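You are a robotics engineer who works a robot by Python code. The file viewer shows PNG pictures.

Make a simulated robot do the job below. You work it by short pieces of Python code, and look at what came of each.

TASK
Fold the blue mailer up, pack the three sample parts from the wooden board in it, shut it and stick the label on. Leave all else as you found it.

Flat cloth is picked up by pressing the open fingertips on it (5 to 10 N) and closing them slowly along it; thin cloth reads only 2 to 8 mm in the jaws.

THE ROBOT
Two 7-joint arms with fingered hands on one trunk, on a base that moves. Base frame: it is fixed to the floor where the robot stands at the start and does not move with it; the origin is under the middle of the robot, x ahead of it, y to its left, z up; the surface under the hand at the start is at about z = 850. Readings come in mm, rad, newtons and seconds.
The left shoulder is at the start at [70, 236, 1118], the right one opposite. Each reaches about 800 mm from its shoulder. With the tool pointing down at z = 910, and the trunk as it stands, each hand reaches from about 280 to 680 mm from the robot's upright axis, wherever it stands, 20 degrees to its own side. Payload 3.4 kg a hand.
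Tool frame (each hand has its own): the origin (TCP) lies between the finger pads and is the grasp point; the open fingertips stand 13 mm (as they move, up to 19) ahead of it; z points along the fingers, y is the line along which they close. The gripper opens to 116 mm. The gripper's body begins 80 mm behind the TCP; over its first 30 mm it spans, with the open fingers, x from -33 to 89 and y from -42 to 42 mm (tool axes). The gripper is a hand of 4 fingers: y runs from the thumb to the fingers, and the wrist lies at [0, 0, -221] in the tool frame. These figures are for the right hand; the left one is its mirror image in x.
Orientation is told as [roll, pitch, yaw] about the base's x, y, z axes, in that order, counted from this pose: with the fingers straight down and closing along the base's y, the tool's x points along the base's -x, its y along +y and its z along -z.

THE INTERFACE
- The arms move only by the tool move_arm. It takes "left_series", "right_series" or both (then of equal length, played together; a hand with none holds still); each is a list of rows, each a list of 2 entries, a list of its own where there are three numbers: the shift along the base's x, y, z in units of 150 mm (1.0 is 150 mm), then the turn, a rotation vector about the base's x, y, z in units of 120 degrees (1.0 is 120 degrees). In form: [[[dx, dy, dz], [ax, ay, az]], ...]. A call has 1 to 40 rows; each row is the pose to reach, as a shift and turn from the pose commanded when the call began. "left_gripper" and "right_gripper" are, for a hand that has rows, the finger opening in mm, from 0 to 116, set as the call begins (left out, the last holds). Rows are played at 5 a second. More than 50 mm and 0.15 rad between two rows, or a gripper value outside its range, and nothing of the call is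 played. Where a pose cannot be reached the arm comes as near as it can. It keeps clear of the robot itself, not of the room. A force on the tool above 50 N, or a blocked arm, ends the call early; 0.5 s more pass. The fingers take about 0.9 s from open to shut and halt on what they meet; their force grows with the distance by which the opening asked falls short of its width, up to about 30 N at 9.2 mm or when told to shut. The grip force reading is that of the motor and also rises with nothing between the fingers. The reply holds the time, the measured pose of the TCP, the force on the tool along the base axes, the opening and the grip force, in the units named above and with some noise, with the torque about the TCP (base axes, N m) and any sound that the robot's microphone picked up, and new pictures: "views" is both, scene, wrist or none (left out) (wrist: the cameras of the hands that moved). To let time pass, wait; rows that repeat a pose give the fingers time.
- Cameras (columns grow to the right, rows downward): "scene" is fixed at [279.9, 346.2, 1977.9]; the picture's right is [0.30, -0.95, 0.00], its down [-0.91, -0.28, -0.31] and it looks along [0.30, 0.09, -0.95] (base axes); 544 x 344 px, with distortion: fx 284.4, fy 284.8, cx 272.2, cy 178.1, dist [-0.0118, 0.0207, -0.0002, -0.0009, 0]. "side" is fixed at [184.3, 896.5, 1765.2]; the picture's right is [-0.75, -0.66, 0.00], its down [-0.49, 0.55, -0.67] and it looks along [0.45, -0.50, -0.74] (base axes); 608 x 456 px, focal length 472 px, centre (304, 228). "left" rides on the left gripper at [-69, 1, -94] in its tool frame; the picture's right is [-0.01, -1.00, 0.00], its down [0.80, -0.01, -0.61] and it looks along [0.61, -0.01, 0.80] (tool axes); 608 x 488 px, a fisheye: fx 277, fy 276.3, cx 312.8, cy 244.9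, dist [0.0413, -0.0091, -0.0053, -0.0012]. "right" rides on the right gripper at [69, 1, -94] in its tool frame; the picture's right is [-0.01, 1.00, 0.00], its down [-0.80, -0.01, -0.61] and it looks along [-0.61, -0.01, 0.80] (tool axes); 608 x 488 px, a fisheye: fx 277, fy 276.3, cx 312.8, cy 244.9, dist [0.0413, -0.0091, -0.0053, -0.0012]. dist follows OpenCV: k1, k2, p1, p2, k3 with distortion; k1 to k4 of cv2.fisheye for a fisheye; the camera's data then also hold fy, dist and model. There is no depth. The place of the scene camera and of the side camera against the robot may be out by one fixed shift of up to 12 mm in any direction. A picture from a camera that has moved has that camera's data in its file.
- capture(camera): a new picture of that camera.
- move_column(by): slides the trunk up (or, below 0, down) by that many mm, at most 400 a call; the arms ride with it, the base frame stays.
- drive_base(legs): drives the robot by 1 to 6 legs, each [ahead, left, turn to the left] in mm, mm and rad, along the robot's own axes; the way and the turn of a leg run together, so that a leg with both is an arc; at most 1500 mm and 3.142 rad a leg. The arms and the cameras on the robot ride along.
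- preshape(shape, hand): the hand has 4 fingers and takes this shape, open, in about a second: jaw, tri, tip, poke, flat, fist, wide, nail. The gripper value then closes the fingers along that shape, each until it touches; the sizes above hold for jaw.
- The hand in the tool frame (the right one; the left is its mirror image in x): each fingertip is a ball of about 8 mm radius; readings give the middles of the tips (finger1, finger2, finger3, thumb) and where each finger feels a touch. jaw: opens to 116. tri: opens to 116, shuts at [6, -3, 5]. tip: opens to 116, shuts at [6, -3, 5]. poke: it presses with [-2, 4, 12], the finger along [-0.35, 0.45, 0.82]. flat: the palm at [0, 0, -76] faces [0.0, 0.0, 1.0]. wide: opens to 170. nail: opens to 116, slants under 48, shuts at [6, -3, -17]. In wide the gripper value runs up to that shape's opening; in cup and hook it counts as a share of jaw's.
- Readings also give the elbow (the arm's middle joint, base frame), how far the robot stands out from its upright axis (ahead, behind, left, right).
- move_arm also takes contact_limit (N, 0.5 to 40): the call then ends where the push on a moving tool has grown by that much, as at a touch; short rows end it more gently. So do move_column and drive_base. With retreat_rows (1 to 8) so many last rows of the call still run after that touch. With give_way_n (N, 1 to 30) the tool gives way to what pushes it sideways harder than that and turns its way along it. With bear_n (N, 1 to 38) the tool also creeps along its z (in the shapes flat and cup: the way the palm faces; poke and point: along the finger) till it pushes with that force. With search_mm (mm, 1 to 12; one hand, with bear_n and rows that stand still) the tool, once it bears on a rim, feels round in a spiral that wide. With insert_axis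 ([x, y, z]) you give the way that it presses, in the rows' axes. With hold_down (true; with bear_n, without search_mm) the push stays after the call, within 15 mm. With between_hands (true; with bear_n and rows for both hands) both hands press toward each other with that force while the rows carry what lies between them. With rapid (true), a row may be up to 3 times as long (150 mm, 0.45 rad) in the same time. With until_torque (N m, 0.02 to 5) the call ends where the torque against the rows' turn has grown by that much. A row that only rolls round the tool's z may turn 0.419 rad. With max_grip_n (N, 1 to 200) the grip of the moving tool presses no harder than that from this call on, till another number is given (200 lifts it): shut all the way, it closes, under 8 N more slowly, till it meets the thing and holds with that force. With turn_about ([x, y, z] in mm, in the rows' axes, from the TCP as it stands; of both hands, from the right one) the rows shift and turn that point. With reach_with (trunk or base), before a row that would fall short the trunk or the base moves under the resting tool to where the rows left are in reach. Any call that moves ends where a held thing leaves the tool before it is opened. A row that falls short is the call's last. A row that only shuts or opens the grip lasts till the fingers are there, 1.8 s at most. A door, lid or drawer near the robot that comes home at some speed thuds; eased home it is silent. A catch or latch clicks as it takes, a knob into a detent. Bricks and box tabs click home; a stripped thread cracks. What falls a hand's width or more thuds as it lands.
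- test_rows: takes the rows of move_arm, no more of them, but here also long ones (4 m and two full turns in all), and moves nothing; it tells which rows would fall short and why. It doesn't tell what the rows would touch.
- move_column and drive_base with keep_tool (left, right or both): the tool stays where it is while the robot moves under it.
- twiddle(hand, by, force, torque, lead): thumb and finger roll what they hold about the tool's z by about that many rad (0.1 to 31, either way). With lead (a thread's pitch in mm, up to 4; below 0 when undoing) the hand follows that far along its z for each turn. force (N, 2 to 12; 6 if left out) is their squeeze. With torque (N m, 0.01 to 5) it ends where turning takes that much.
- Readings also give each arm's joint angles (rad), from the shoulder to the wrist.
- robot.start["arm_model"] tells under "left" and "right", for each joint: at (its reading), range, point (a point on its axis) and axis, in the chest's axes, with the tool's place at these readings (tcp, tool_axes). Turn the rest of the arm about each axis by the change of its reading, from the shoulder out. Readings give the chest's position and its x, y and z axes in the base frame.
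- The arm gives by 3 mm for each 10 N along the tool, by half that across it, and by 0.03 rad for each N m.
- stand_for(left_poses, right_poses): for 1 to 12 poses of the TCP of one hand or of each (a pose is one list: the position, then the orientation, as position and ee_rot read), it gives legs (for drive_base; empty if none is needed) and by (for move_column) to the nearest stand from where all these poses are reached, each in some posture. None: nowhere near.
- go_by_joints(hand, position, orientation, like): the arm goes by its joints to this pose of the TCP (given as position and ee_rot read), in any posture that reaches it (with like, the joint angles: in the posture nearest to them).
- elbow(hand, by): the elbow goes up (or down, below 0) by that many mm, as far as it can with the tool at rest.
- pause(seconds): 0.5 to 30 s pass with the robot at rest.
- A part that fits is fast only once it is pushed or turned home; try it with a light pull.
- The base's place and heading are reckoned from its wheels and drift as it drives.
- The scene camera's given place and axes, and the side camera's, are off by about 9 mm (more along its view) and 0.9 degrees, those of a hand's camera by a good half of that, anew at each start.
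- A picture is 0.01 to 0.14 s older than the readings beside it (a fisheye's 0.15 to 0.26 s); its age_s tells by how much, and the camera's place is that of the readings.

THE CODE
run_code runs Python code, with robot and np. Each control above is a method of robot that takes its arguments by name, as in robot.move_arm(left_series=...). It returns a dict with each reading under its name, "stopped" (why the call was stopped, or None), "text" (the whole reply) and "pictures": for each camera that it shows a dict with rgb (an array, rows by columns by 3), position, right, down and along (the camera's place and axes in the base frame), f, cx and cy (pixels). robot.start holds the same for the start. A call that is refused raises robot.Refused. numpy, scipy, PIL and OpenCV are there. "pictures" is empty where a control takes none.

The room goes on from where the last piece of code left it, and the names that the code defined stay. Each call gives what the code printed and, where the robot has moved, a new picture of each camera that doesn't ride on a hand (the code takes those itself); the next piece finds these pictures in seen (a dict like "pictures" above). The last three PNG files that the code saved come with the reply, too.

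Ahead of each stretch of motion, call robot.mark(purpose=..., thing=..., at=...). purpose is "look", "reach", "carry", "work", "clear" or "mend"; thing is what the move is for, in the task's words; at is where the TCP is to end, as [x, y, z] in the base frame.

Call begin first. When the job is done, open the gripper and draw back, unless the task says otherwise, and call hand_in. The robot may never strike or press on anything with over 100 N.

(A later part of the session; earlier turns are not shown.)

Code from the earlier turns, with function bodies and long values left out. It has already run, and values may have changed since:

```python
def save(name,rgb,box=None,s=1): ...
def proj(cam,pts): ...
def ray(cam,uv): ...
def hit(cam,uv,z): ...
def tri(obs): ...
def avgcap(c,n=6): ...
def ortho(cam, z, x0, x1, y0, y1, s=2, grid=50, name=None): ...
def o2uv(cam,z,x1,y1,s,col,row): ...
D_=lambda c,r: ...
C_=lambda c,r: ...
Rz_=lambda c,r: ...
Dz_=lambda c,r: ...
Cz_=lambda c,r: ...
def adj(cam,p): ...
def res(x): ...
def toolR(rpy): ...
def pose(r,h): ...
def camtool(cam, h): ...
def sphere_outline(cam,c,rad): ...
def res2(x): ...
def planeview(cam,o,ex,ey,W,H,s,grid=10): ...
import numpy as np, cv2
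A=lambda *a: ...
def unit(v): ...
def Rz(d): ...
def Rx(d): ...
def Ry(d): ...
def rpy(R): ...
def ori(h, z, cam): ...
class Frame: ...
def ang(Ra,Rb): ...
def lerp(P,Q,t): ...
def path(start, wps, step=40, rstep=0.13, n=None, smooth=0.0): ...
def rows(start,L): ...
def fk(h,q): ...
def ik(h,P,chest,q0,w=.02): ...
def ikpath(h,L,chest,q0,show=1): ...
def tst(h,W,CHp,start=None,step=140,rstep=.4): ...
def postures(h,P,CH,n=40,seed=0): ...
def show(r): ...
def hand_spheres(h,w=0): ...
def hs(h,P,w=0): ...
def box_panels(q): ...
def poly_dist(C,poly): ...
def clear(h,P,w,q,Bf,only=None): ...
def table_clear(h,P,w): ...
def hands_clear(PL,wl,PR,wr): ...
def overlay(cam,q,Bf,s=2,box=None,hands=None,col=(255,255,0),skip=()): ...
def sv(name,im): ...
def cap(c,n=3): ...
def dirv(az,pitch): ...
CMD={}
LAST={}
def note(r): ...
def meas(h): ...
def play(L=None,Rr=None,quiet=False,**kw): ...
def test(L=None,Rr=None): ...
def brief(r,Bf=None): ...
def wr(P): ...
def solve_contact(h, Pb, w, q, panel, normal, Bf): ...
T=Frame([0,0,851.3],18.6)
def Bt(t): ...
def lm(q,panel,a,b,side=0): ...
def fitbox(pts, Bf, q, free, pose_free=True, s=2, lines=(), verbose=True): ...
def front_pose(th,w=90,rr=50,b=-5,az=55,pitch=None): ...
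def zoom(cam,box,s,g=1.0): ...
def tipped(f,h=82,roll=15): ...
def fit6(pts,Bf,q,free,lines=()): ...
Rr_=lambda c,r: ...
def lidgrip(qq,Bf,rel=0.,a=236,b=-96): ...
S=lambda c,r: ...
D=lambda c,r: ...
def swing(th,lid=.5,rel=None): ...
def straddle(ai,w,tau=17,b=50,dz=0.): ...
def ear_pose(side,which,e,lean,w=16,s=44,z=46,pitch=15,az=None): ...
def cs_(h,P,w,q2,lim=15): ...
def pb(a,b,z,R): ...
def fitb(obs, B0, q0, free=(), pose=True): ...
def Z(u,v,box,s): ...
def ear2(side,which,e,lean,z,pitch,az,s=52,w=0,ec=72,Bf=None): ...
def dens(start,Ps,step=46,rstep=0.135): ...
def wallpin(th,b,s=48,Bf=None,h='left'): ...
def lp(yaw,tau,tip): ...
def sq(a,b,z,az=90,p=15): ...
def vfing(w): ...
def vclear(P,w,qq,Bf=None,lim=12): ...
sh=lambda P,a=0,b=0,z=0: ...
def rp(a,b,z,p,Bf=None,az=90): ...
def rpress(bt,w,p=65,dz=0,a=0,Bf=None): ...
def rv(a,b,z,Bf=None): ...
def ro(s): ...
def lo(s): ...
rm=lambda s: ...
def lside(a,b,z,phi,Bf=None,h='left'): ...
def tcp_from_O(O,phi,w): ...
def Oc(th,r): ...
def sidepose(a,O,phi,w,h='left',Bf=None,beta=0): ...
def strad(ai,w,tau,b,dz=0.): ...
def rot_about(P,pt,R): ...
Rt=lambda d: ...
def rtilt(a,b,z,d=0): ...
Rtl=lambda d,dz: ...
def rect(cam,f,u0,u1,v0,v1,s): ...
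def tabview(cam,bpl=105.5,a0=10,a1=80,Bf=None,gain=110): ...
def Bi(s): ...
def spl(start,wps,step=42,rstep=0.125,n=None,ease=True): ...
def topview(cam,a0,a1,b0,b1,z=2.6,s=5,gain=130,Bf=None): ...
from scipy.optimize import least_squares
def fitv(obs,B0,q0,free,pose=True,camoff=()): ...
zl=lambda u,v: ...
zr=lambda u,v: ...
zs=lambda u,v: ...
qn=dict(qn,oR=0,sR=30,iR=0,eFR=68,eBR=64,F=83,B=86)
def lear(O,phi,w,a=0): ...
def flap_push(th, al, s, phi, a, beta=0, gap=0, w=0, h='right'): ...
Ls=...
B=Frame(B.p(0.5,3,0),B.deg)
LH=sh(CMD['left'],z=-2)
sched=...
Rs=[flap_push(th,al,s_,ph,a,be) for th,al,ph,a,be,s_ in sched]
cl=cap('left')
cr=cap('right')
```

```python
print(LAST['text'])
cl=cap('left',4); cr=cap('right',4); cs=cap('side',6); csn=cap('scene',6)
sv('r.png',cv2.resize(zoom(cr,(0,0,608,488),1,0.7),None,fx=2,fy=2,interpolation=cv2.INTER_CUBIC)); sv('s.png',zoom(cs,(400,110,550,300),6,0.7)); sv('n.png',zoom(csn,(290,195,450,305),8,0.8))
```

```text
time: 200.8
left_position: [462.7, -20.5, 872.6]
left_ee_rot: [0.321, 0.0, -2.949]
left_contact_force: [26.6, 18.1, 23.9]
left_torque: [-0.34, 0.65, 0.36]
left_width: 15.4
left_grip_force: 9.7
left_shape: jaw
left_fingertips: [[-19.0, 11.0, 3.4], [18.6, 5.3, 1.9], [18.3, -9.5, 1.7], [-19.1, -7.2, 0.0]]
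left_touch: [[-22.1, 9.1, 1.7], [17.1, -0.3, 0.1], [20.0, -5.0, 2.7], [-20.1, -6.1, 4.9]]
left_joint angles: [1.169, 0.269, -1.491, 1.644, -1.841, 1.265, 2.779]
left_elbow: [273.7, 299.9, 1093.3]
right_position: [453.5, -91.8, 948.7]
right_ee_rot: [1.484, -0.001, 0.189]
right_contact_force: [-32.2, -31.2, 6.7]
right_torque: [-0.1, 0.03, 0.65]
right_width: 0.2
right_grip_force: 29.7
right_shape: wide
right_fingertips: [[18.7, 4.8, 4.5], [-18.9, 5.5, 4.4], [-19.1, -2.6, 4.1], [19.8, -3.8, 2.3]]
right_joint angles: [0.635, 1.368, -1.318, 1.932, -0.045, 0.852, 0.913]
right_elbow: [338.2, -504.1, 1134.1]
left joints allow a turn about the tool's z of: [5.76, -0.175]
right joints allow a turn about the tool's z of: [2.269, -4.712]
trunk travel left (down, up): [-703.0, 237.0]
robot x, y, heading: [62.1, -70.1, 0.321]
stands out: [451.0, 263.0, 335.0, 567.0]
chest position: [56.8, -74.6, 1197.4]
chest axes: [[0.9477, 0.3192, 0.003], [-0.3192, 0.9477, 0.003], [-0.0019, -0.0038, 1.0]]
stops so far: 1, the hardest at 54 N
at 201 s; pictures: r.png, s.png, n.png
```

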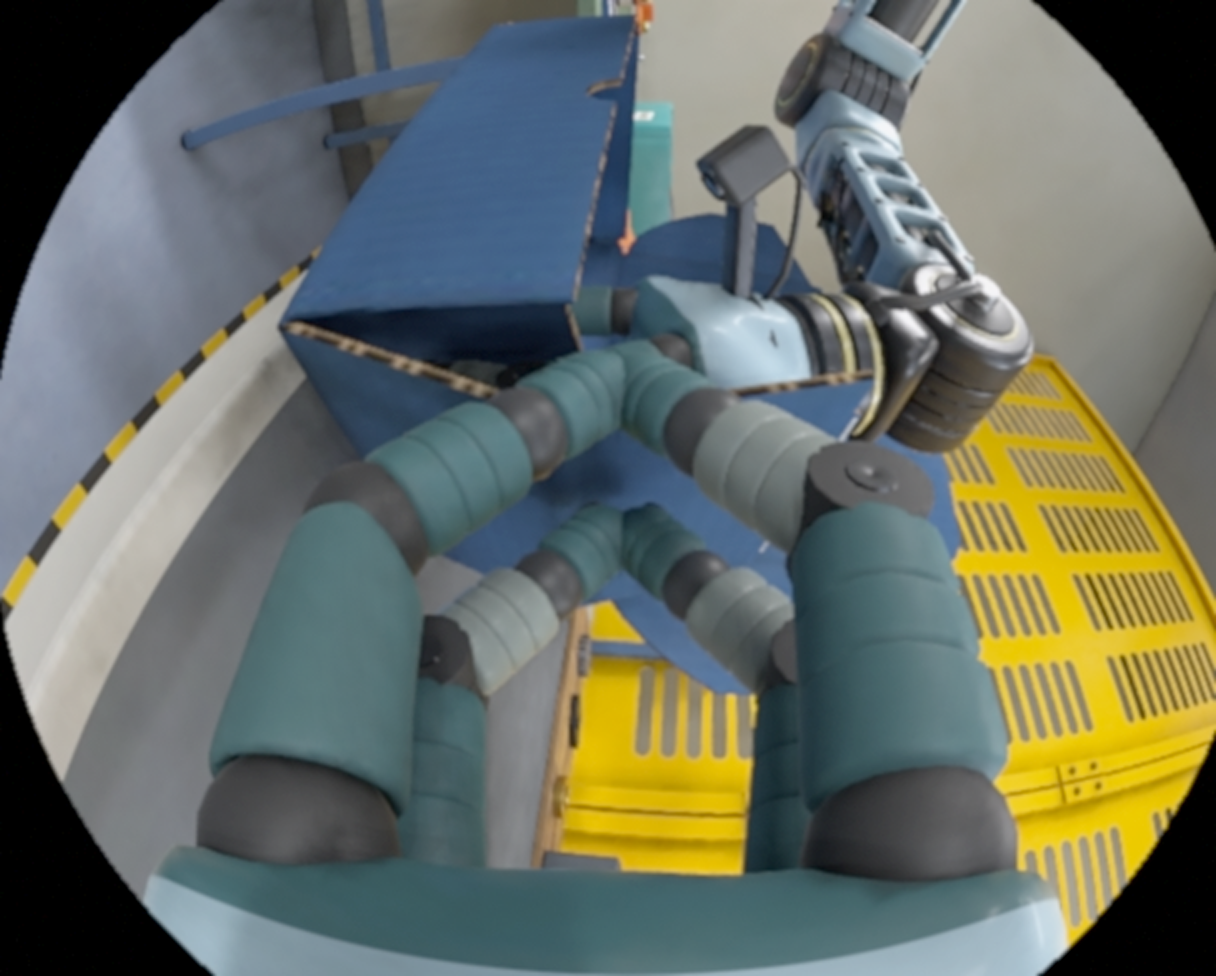

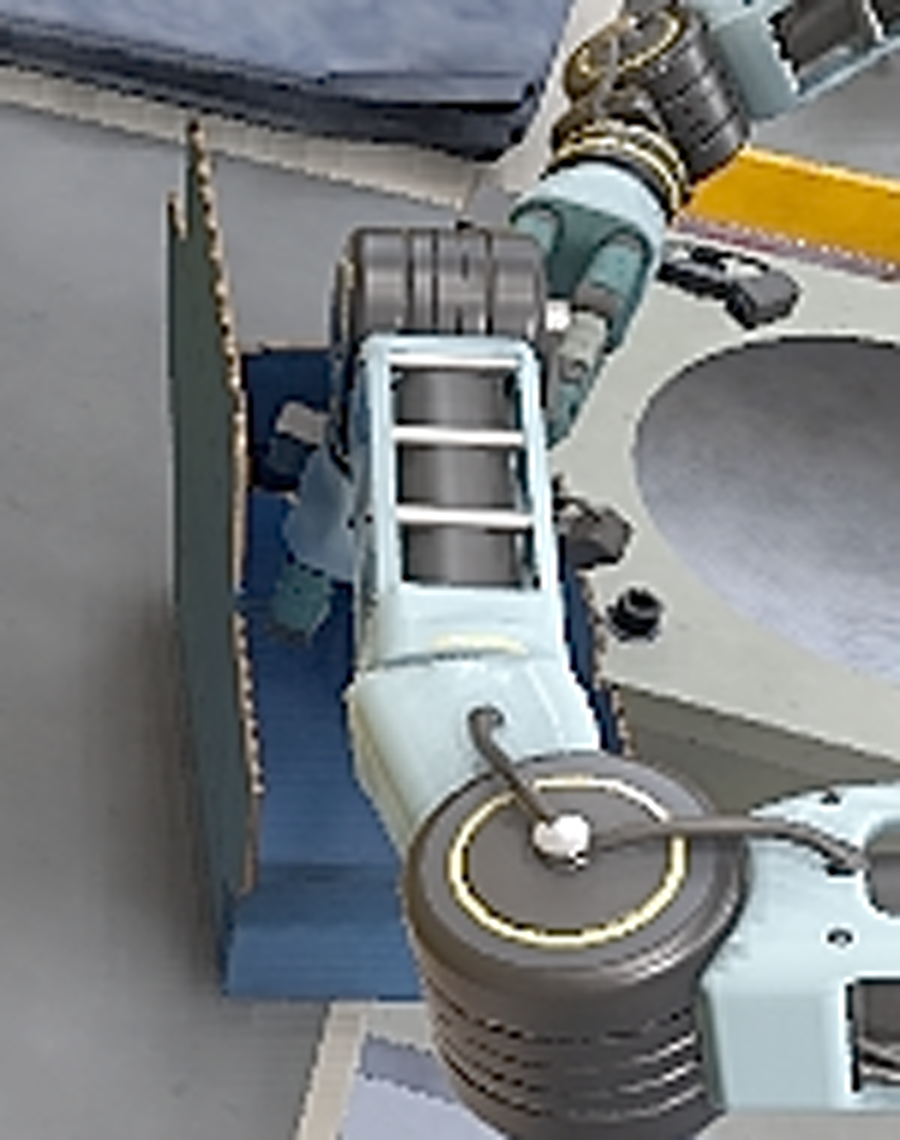

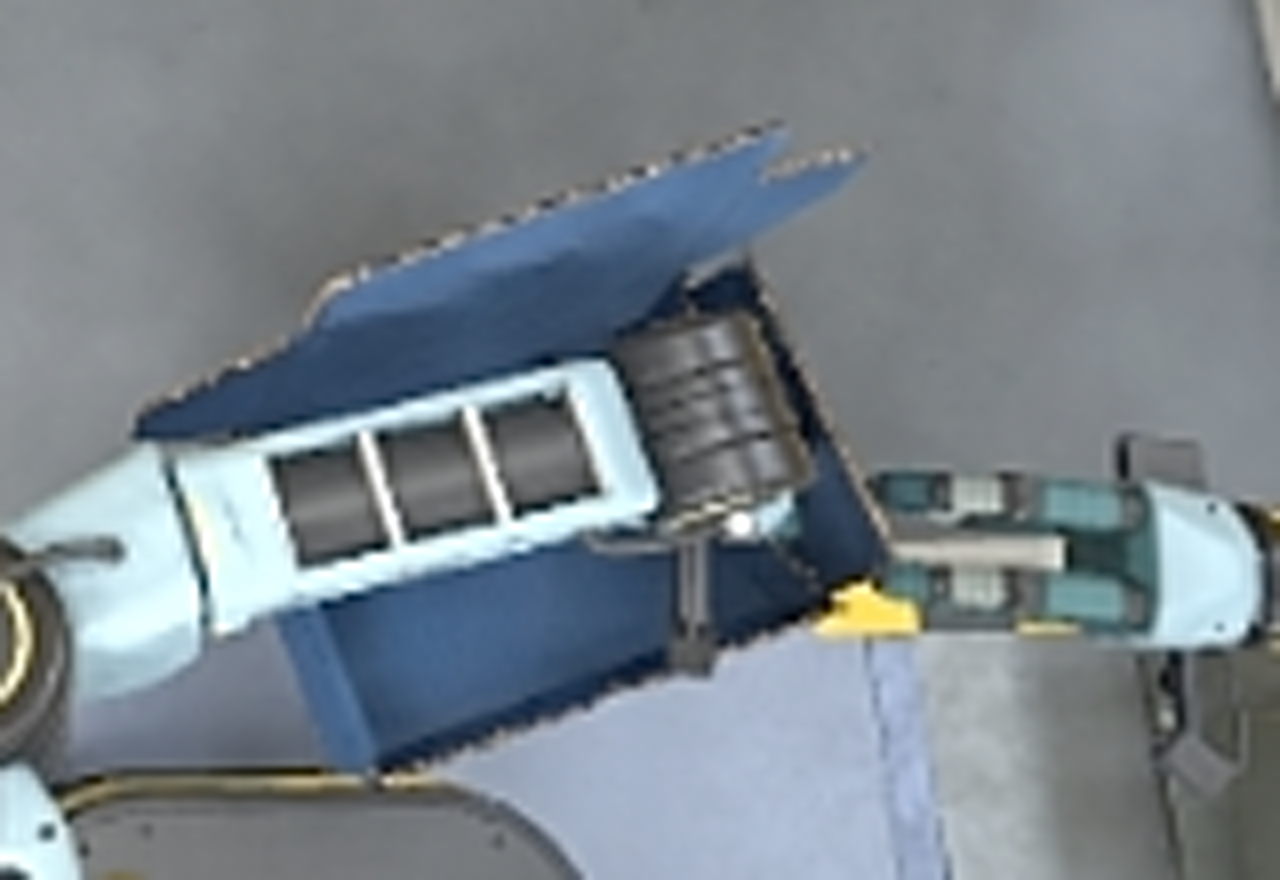

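```python
def fit6(obs,B0,q0,free,camoff=(),tilt=True,verbose=True):
    def unpack(x):
        Bf=Frame(B0.p(x[0],x[1],0),B0.deg+x[2]); q_=dict(q0)
        for i,k in enumerate(free): q_[k]=x[6+i]
        return Bf,q_,Rx(x[4])@Ry(x[5]),x[3]
    def res(x):
        Bf,q_,Rt,dz=unpack(x); bp=box_panels(q_); out=[]
        offs={id(c):x[6+len(free)+3*j:9+len(free)+3*j] for j,c in enumerate(camoff)}
        for cam,pan,i,uv,wt in obs:
            pl=Rt@bp[pan][i]+A(0,0,dz)
            out+=list((np.array(proj(cam,(Bf.p(*pl)+offs.get(id(cam),0))[None])).ravel()-uv)*wt)
        out+=list(x[:3]*0.01)+list(x[3:6]*(0.05 if tilt else 20))+list(x[6+len(free):]*0.4)+[(x[6+i]-q0.get(k,0))*0.02 for i,k in enumerate(free)]
        return out
    s=least_squares(res,np.r_[np.zeros(6),[q0.get(k,0) for k in free],np.zeros(3*len(camoff))],loss='soft_l1')
    Bf,q_,Rt,dz=unpack(s.x); e=np.array(res(s.x))[:2*len(obs)].reshape(-1,2)
    if verbose: print('T',T.inv(Bf.o).round(1),'yaw',round(Bf.deg-18.6,1),'dz,rx,ry',s.x[3:6].round(1),{k:round(float(q_[k]),1) for k in free},'off',s.x[6+len(free):].round(1),'\nerr',np.linalg.norm(e,axis=1).round(1))
    return Bf,{k:float(v) for k,v in q_.items()}
h2=lambda u,v:np.array([u/2,v/2]); zs=lambda u,v:np.array([290+u/8,195+v/8]); zd=lambda u,v:np.array([400+u/6,110+v/6])
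obs=[(cl,'eFR',0,h2(467,202),1),(cl,'F',3,h2(168,312),1),(cl,'eFR',4,h2(402,502),1),
(cr,'F',0,h2(283,322),1),(cr,'F',3,h2(573,302),1),(cr,'F',2,h2(633,17),1),(cr,'F',1,h2(497,28),1),(cr,'iR',3,h2(870,375),1),
(csn,'dR',5,zs(862,155),1),(csn,'dL',5,zs(135,420),1),(csn,'F',2,zs(378,775),1),(csn,'iR',2,zs(748,255),1),(csn,'iR',3,zs(893,545),1),(csn,'tuck',2,zs(783,125),1),(csn,'tuck',5,zs(325,290),1),
(cs,'base',2,zd(228,993),1),(cs,'tuck',2,zd(195,120),1),(cs,'dR',5,zd(175,195),1)]
B0=Frame(T.p(400,-90,0),18.6+24)
Bf,qf=fit6(obs,B0,dict(qn,oR=60,sR=35),['oR','sR','eFR','F','B'],camoff=(cl,cr,csn,cs))
sv('l.png',overlay(cl,qf,Bf,2)); sv('r.png',overlay(cr,qf,Bf,2)); sv('s.png',overlay(cs,qf,Bf,6,box=(400,110,550,300)))
for h in ('left','right'):
    P=meas(h); print(h,Bf.I(P)[0].round(1),[Bf.inv(P[0]+P[1]@np.array(t)).round(0).tolist() for t in LAST[h+'_fingertips']])
```

```text
T [407.8 -80.    0. ] yaw 17.4 dz,rx,ry [ 5.2 -0.5  5.8] {'oR': 72.0, 'sR': 40.4, 'eFR': 118.9, 'F': 83.2, 'B': 86.8} off [ 3.6  3.1 -1.  -0.  -0.5  2.6 -0.9 -0.9 -0.2 -1.3 -0.6 -0.7] 
err [7.3 0.3 0.5 2.4 1.  1.1 0.7 0.3 1.8 1.9 0.9 1.8 1.8 0.3 1.6 2.7 0.6 0.6]
left [ -2.9 -90.3  21.3] [[-25.0, -93.0, 22.0], [12.0, -103.0, 21.0], [17.0, -90.0, 17.0], [-17.0, -76.0, 19.0]]
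right [ -52.2 -142.6   97.4] [[-67.0, -130.0, 102.0], [-33.0, -146.0, 103.0], [-33.0, -147.0, 94.0], [-69.0, -132.0, 93.0]]
at 201 s; pictures: l.png, r.png, s.png
```

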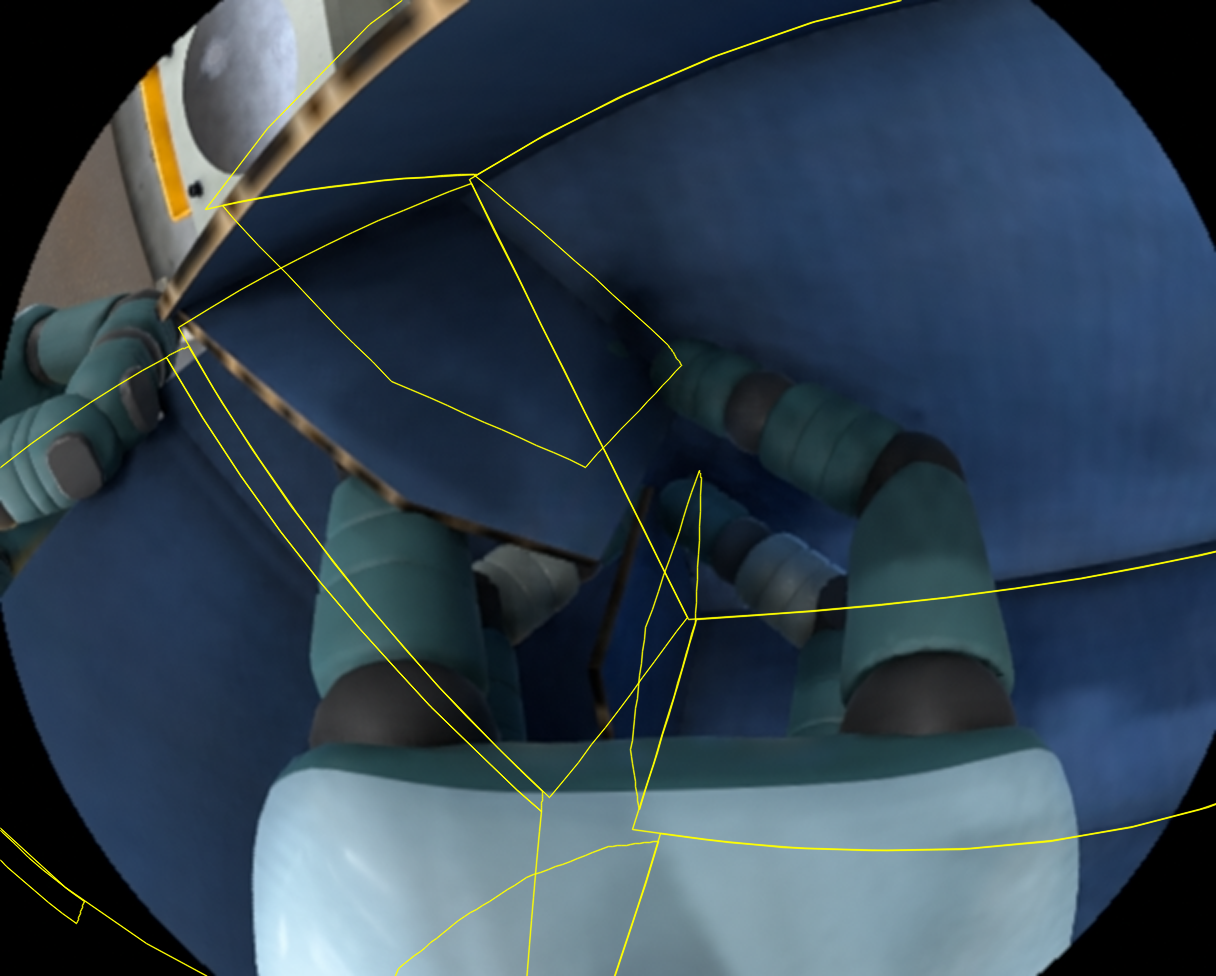

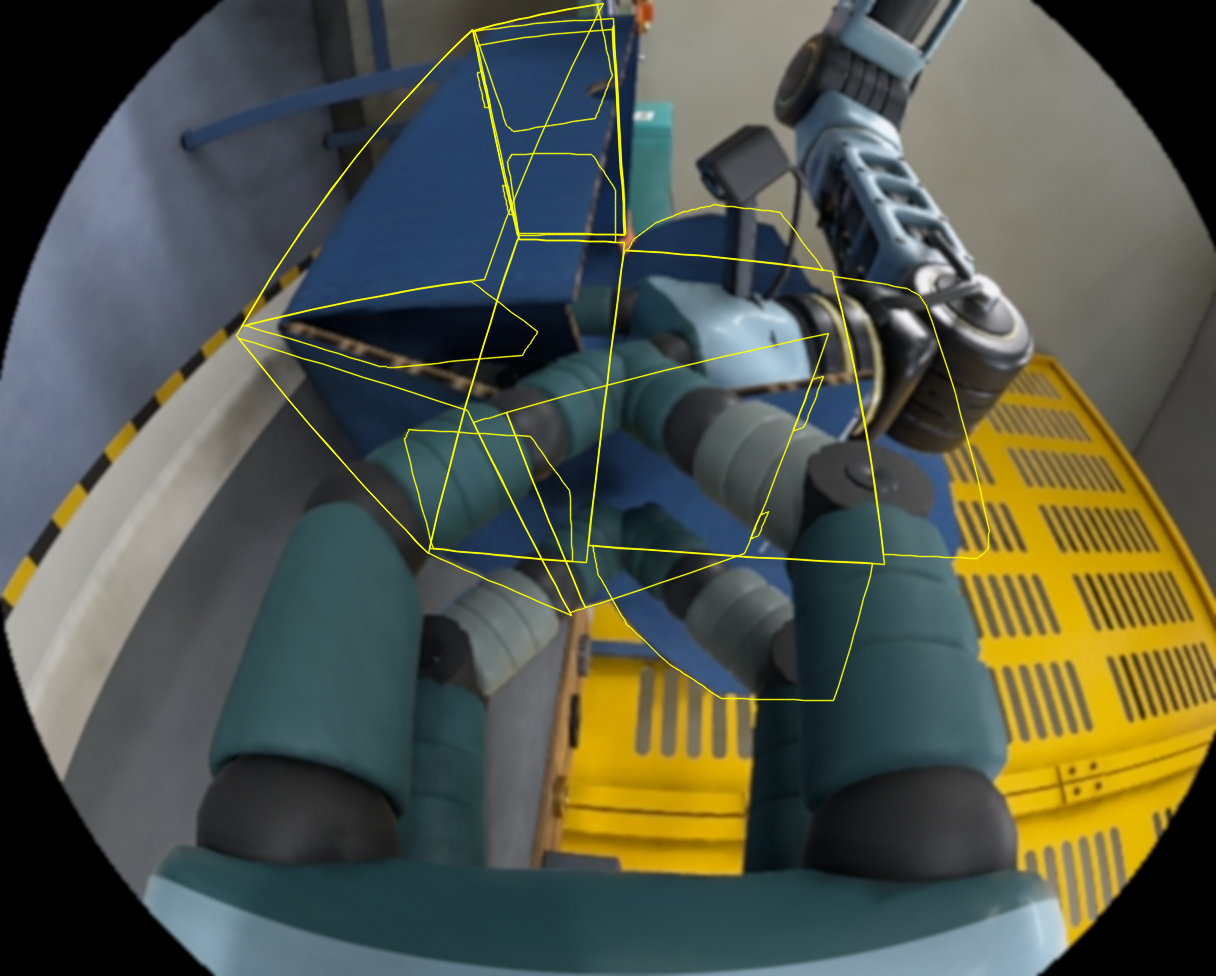

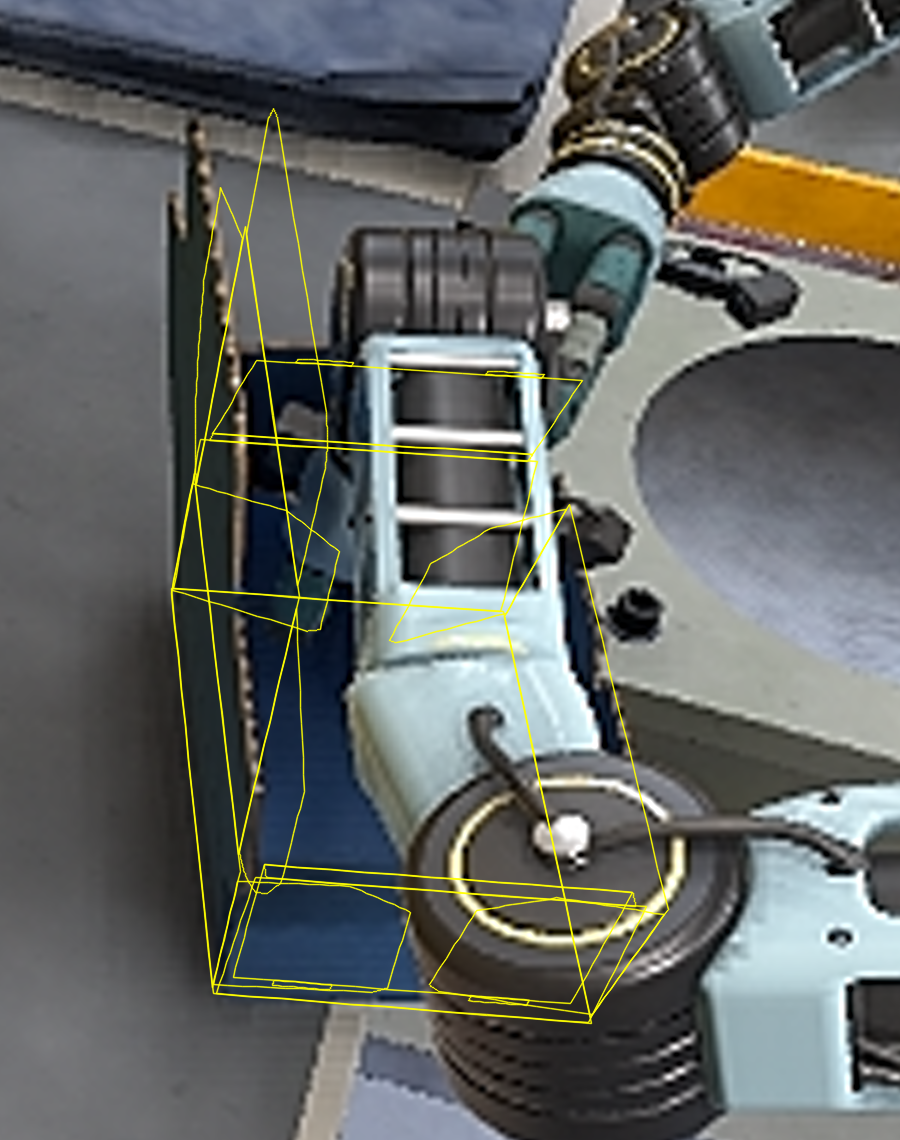

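```python
Bm=Bf
Rm=meas('right'); Rc=CMD['right']
shf=lambda P,F,a=0,b=0,z=0:(P[0]+F.R@A(a,b,z),P[1])
Rm=(Rm[0],Rc[1])
Rs=[lerp(Rc,Rm,0.5),lerp(Rc,Rm,1.0),shf(Rm,Bm,a=-9,b=-2),shf(Rm,Bm,a=-17,b=-8),shf(Rm,Bm,a=-22,b=-24,z=-4),shf(Rm,Bm,a=-25,b=-50,z=-12),shf(Rm,Bm,a=-27,b=-80,z=-18),shf(Rm,Bm,a=-28,b=-105,z=-18),shf(Rm,Bm,a=-28,b=-115,z=-16)]
print(T.inv(Rs[-1][0]),table_clear('right',Rs[-1],0)); test(Rr=Rs)
robot.mark(purpose='mend',thing='right side wall of the blue mailer (easing off its edge)',at=Rs[-1][0].round(0).tolist())
r=play(Rr=Rs)
cl=cap('left',4); cr=cap('right',4); cs=cap('side',6); csn=cap('scene',6)
sv('l.png',cv2.resize(zoom(cl,(0,0,608,488),1,0.7),None,fx=2,fy=2,interpolation=cv2.INTER_CUBIC)); sv('r.png',cv2.resize(zoom(cr,(0,0,608,488),1,0.7),None,fx=2,fy=2,interpolation=cv2.INTER_CUBIC)); sv('n.png',zoom(csn,(290,195,450,305),8,0.8))
```

```text
[ 408.137 -349.768   81.4  ] (np.float64(42.0), 3)
9 rows: every row is in reach
t 203.1 stopped: None ['left_touch: [[-22.4, 6.8, 2.9], [17.8, 1.1, 0.2], [19.1, -5.1, 4.0], [-14.8, -6.9, 6.1]]', "right joints allow a turn about the tool's z of: [2.094, -3.84]", 'stops so far: 1, the hardest at 54 N']
  left box pos [ -0.1 -88.4  14.2] err [0.4 1.8 2. ] 0.012 F [ 1.8  3.5 12. ] T [0.13 0.11 0.18] w 14.1 g 10.0
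  right box pos [  11.8 -268.    80.2] err [-0.9  2.5 -1.2] 0.007 F [ 0.3  0.  -0.1] T [-0.   -0.03  0.01] w 0.2 g 30.4
at 203 s; pictures: scene, side, l.png, r.png, n.png
```

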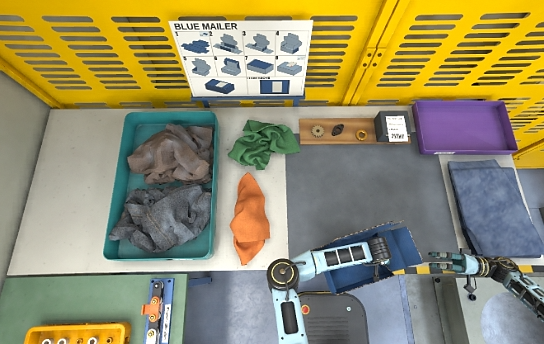

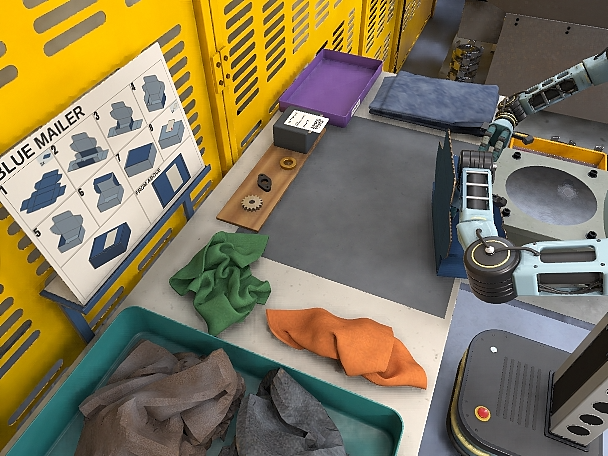

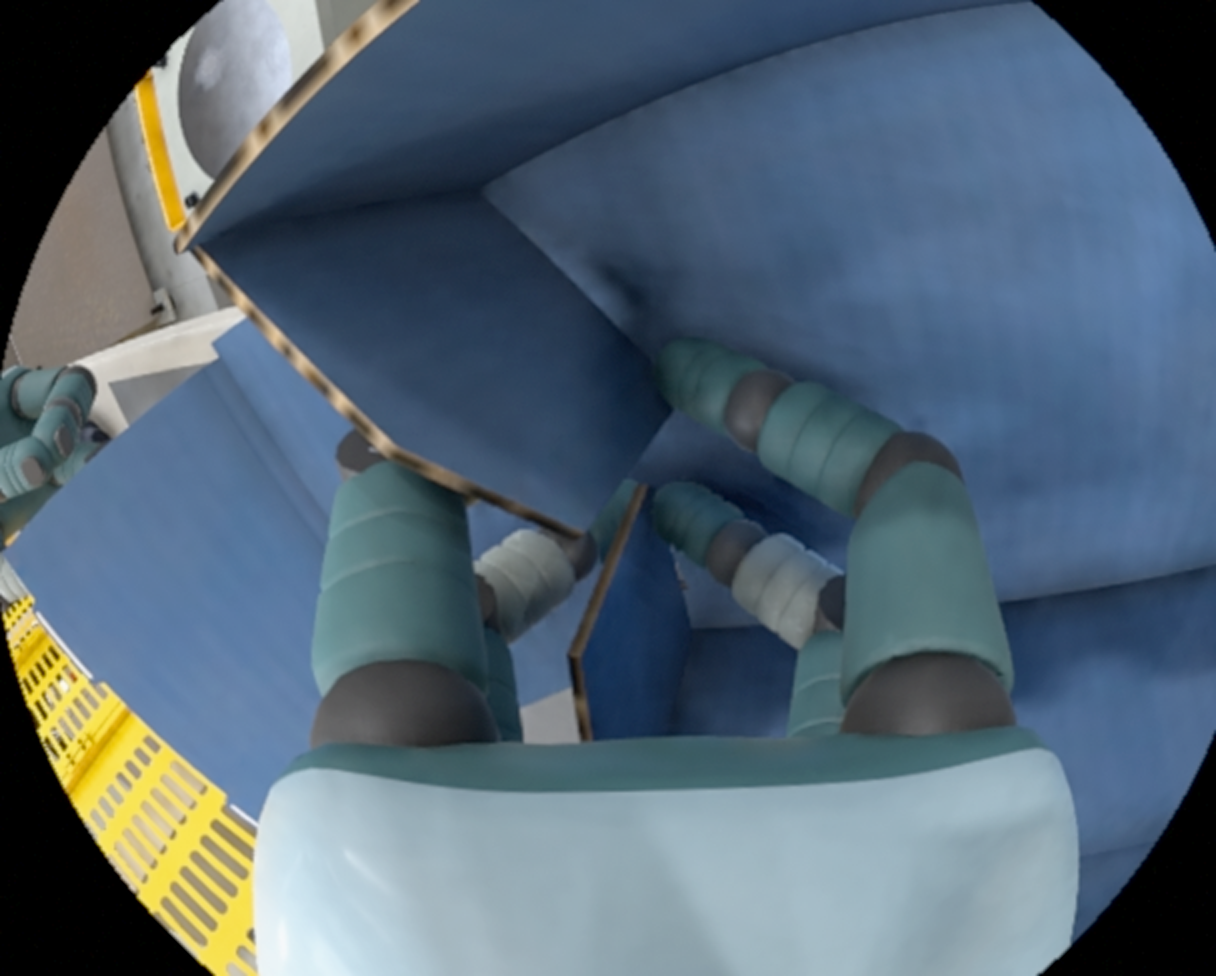

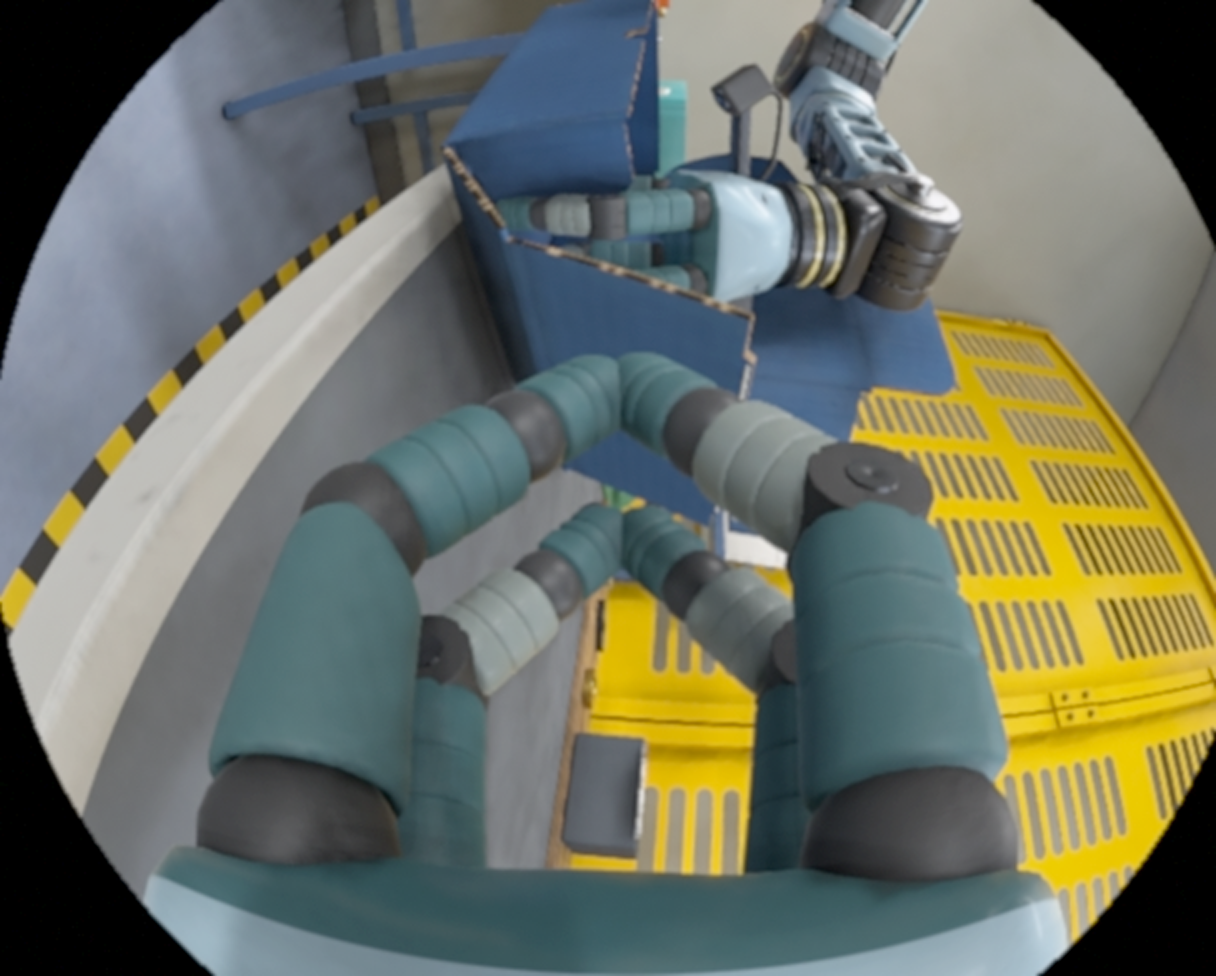

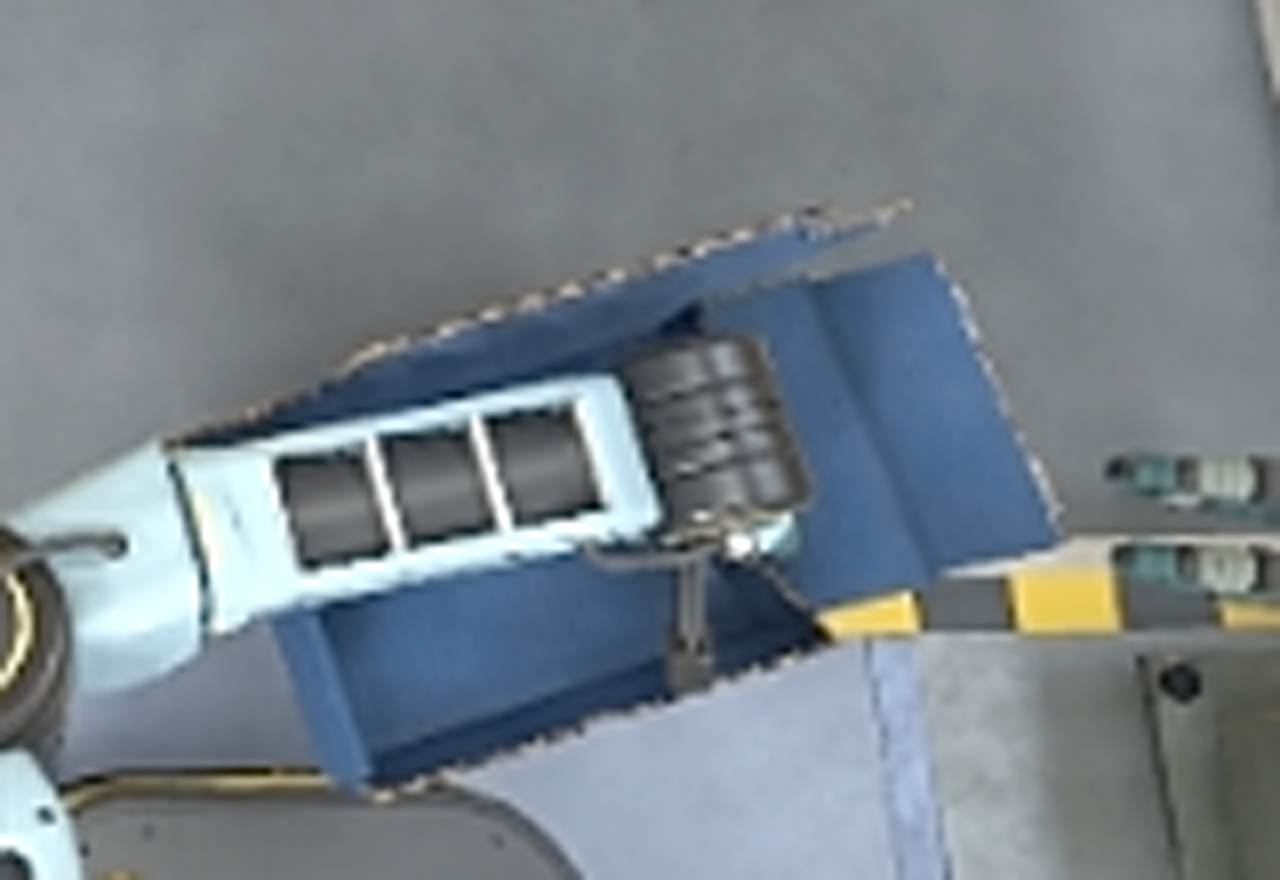

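```python
obs=[(cl,'eFR',0,h2(482,190),1),(cl,'F',3,h2(180,245),1),(cl,'eFR',4,h2(392,452),1),(cl,'eFR',3,h2(585,537),1),(cl,'eBR',4,h2(575,655),1),(cl,'eBR',3,h2(641,487),1),(cl,'eBR',0,h2(692,628),1),(cl,'oR',3,h2(212,347),1),
(cr,'F',0,h2(447,148),1),(cr,'F',3,h2(626,121),1),(cr,'iR',3,h2(752,314),1),(cr,'oR',3,h2(507,238),1),(cr,'oR',2,h2(563,468),1),(cr,'tuck',2,h2(957,386),.5),
(csn,'dR',5,zs(908,203),1),(csn,'F',2,zs(372,797),1),(csn,'F',3,zs(830,640),1),(csn,'iR',2,zs(932,255),1),(csn,'iR',3,zs(1063,540),1),(csn,'oR',3,zs(935,580),1),(csn,'oR',2,zs(805,280),1)]
Bf,qf=fit6(obs,Bm,dict(qn,oR=30,sR=30),['oR','sR','eFR','eBR','F','B'],camoff=(cl,cr,csn),tilt=False)
sv('l.png',overlay(cl,qf,Bf,2)); sv('r.png',overlay(cr,qf,Bf,2))
for h in ('left','right'):
    P=meas(h); print(h,Bf.I(P)[0].round(1),[Bf.inv(P[0]+P[1]@np.array(t)).round(0).tolist() for t in LAST[h+'_fingertips']])
```

```text
T [406.6 -78.5   0. ] yaw 15.4 dz,rx,ry [0. 0. 0.] {'oR': 32.7, 'sR': 38.3, 'eFR': 115.3, 'eBR': 108.9, 'F': 84.8, 'B': 107.3} off [ 0.2 -0.2 -0.8  1.9  3.   0.9 -2.3 -2.4  0.2] 
err [ 6.5  2.8  0.7  1.6 15.2 12.5  7.   0.5  0.9  2.1  0.2  0.5  2.6 28.9 20.8  1.1  0.9  1.1  0.8  0.5  1. ]
left [ -6.4 -91.2  14.2] [[-29.0, -95.0, 13.0], [9.0, -105.0, 15.0], [14.0, -91.0, 11.0], [-21.0, -77.0, 10.0]]
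right [ -70.3 -259.3   80.2] [[-85.0, -247.0, 84.0], [-51.0, -263.0, 85.0], [-51.0, -264.0, 77.0], [-87.0, -250.0, 76.0]]
at 203 s; pictures: l.png, r.png
```

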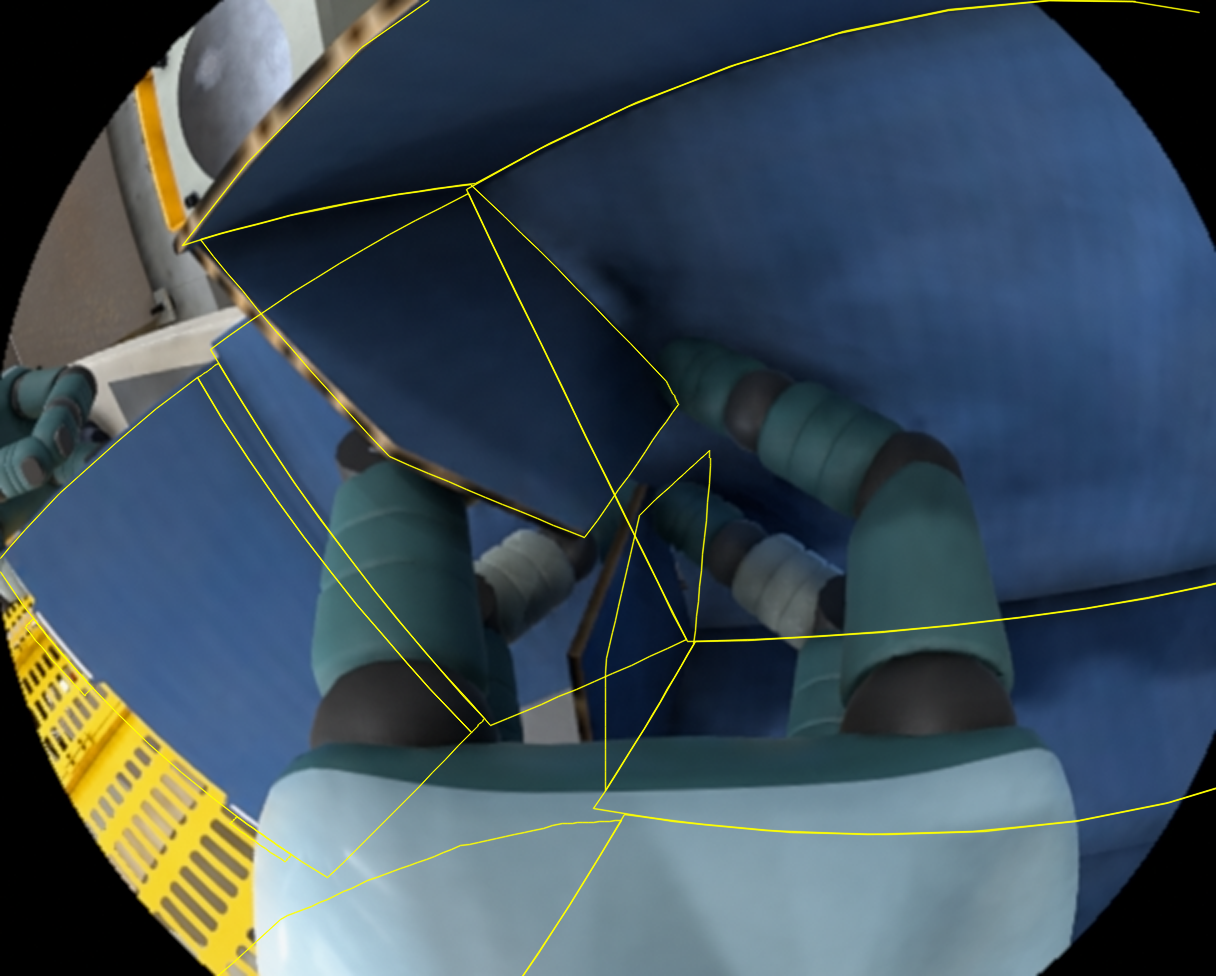

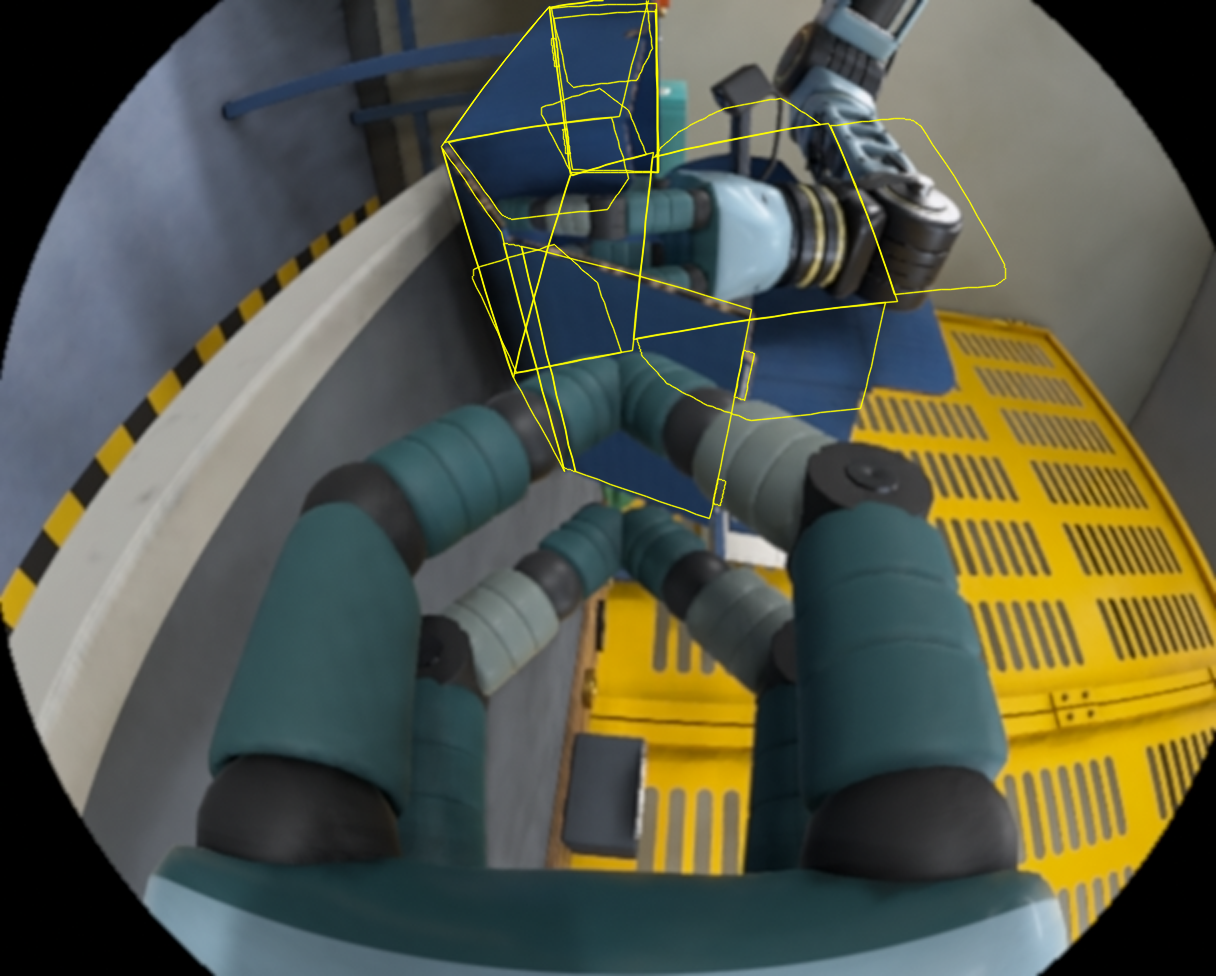

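```python
Bf,qf=fit6(obs,Bf,dict(qf,B=90,eBR=97),['oR','sR','eFR','eBR','F','B'],camoff=(cl,cr,csn),tilt=False)
if qf['B']>95:
    Bf,qf=fit6([o for o in obs if o[1] not in('dR',)],Bf,dict(qf,B=90,eBR=97),['oR','sR','eFR','eBR','F','B'],camoff=(cl,cr,csn),tilt=False)
sv('r.png',overlay(cr,qf,Bf,2)); sv('s.png',overlay(cs,qf,Bf,6,box=(400,110,550,300))); sv('n.png',overlay(csn,qf,Bf,8,box=(290,195,450,305)))
```

```text
T [406.6 -78.5   0. ] yaw 15.4 dz,rx,ry [0. 0. 0.] {'oR': 32.7, 'sR': 38.3, 'eFR': 115.3, 'eBR': 108.9, 'F': 84.8, 'B': 107.3} off [ 0.2 -0.2 -0.8  1.9  3.   0.9 -2.3 -2.4  0.2] 
err [ 6.5  2.8  0.7  1.6 15.2 12.5  7.   0.5  0.9  2.1  0.2  0.5  2.6 28.9 20.8  1.1  0.9  1.1  0.8  0.5  1. ]
T [406.7 -78.6   0. ] yaw 15.3 dz,rx,ry [0. 0. 0.] {'oR': 32.6, 'sR': 38.4, 'eFR': 115.4, 'eBR': 108.9, 'F': 84.7, 'B': 107.6} off [ 0.3  0.  -0.6  2.   3.1  1.  -2.7 -3.2  0.2] 
err [ 6.4  2.6  0.9  1.2 15.2 12.2  7.3  0.6  0.9  2.   0.2  0.5  2.7 29.3  0.8  1.   0.8  0.8  0.2  0.8]
at 203 s; pictures: r.png, s.png, n.png
```

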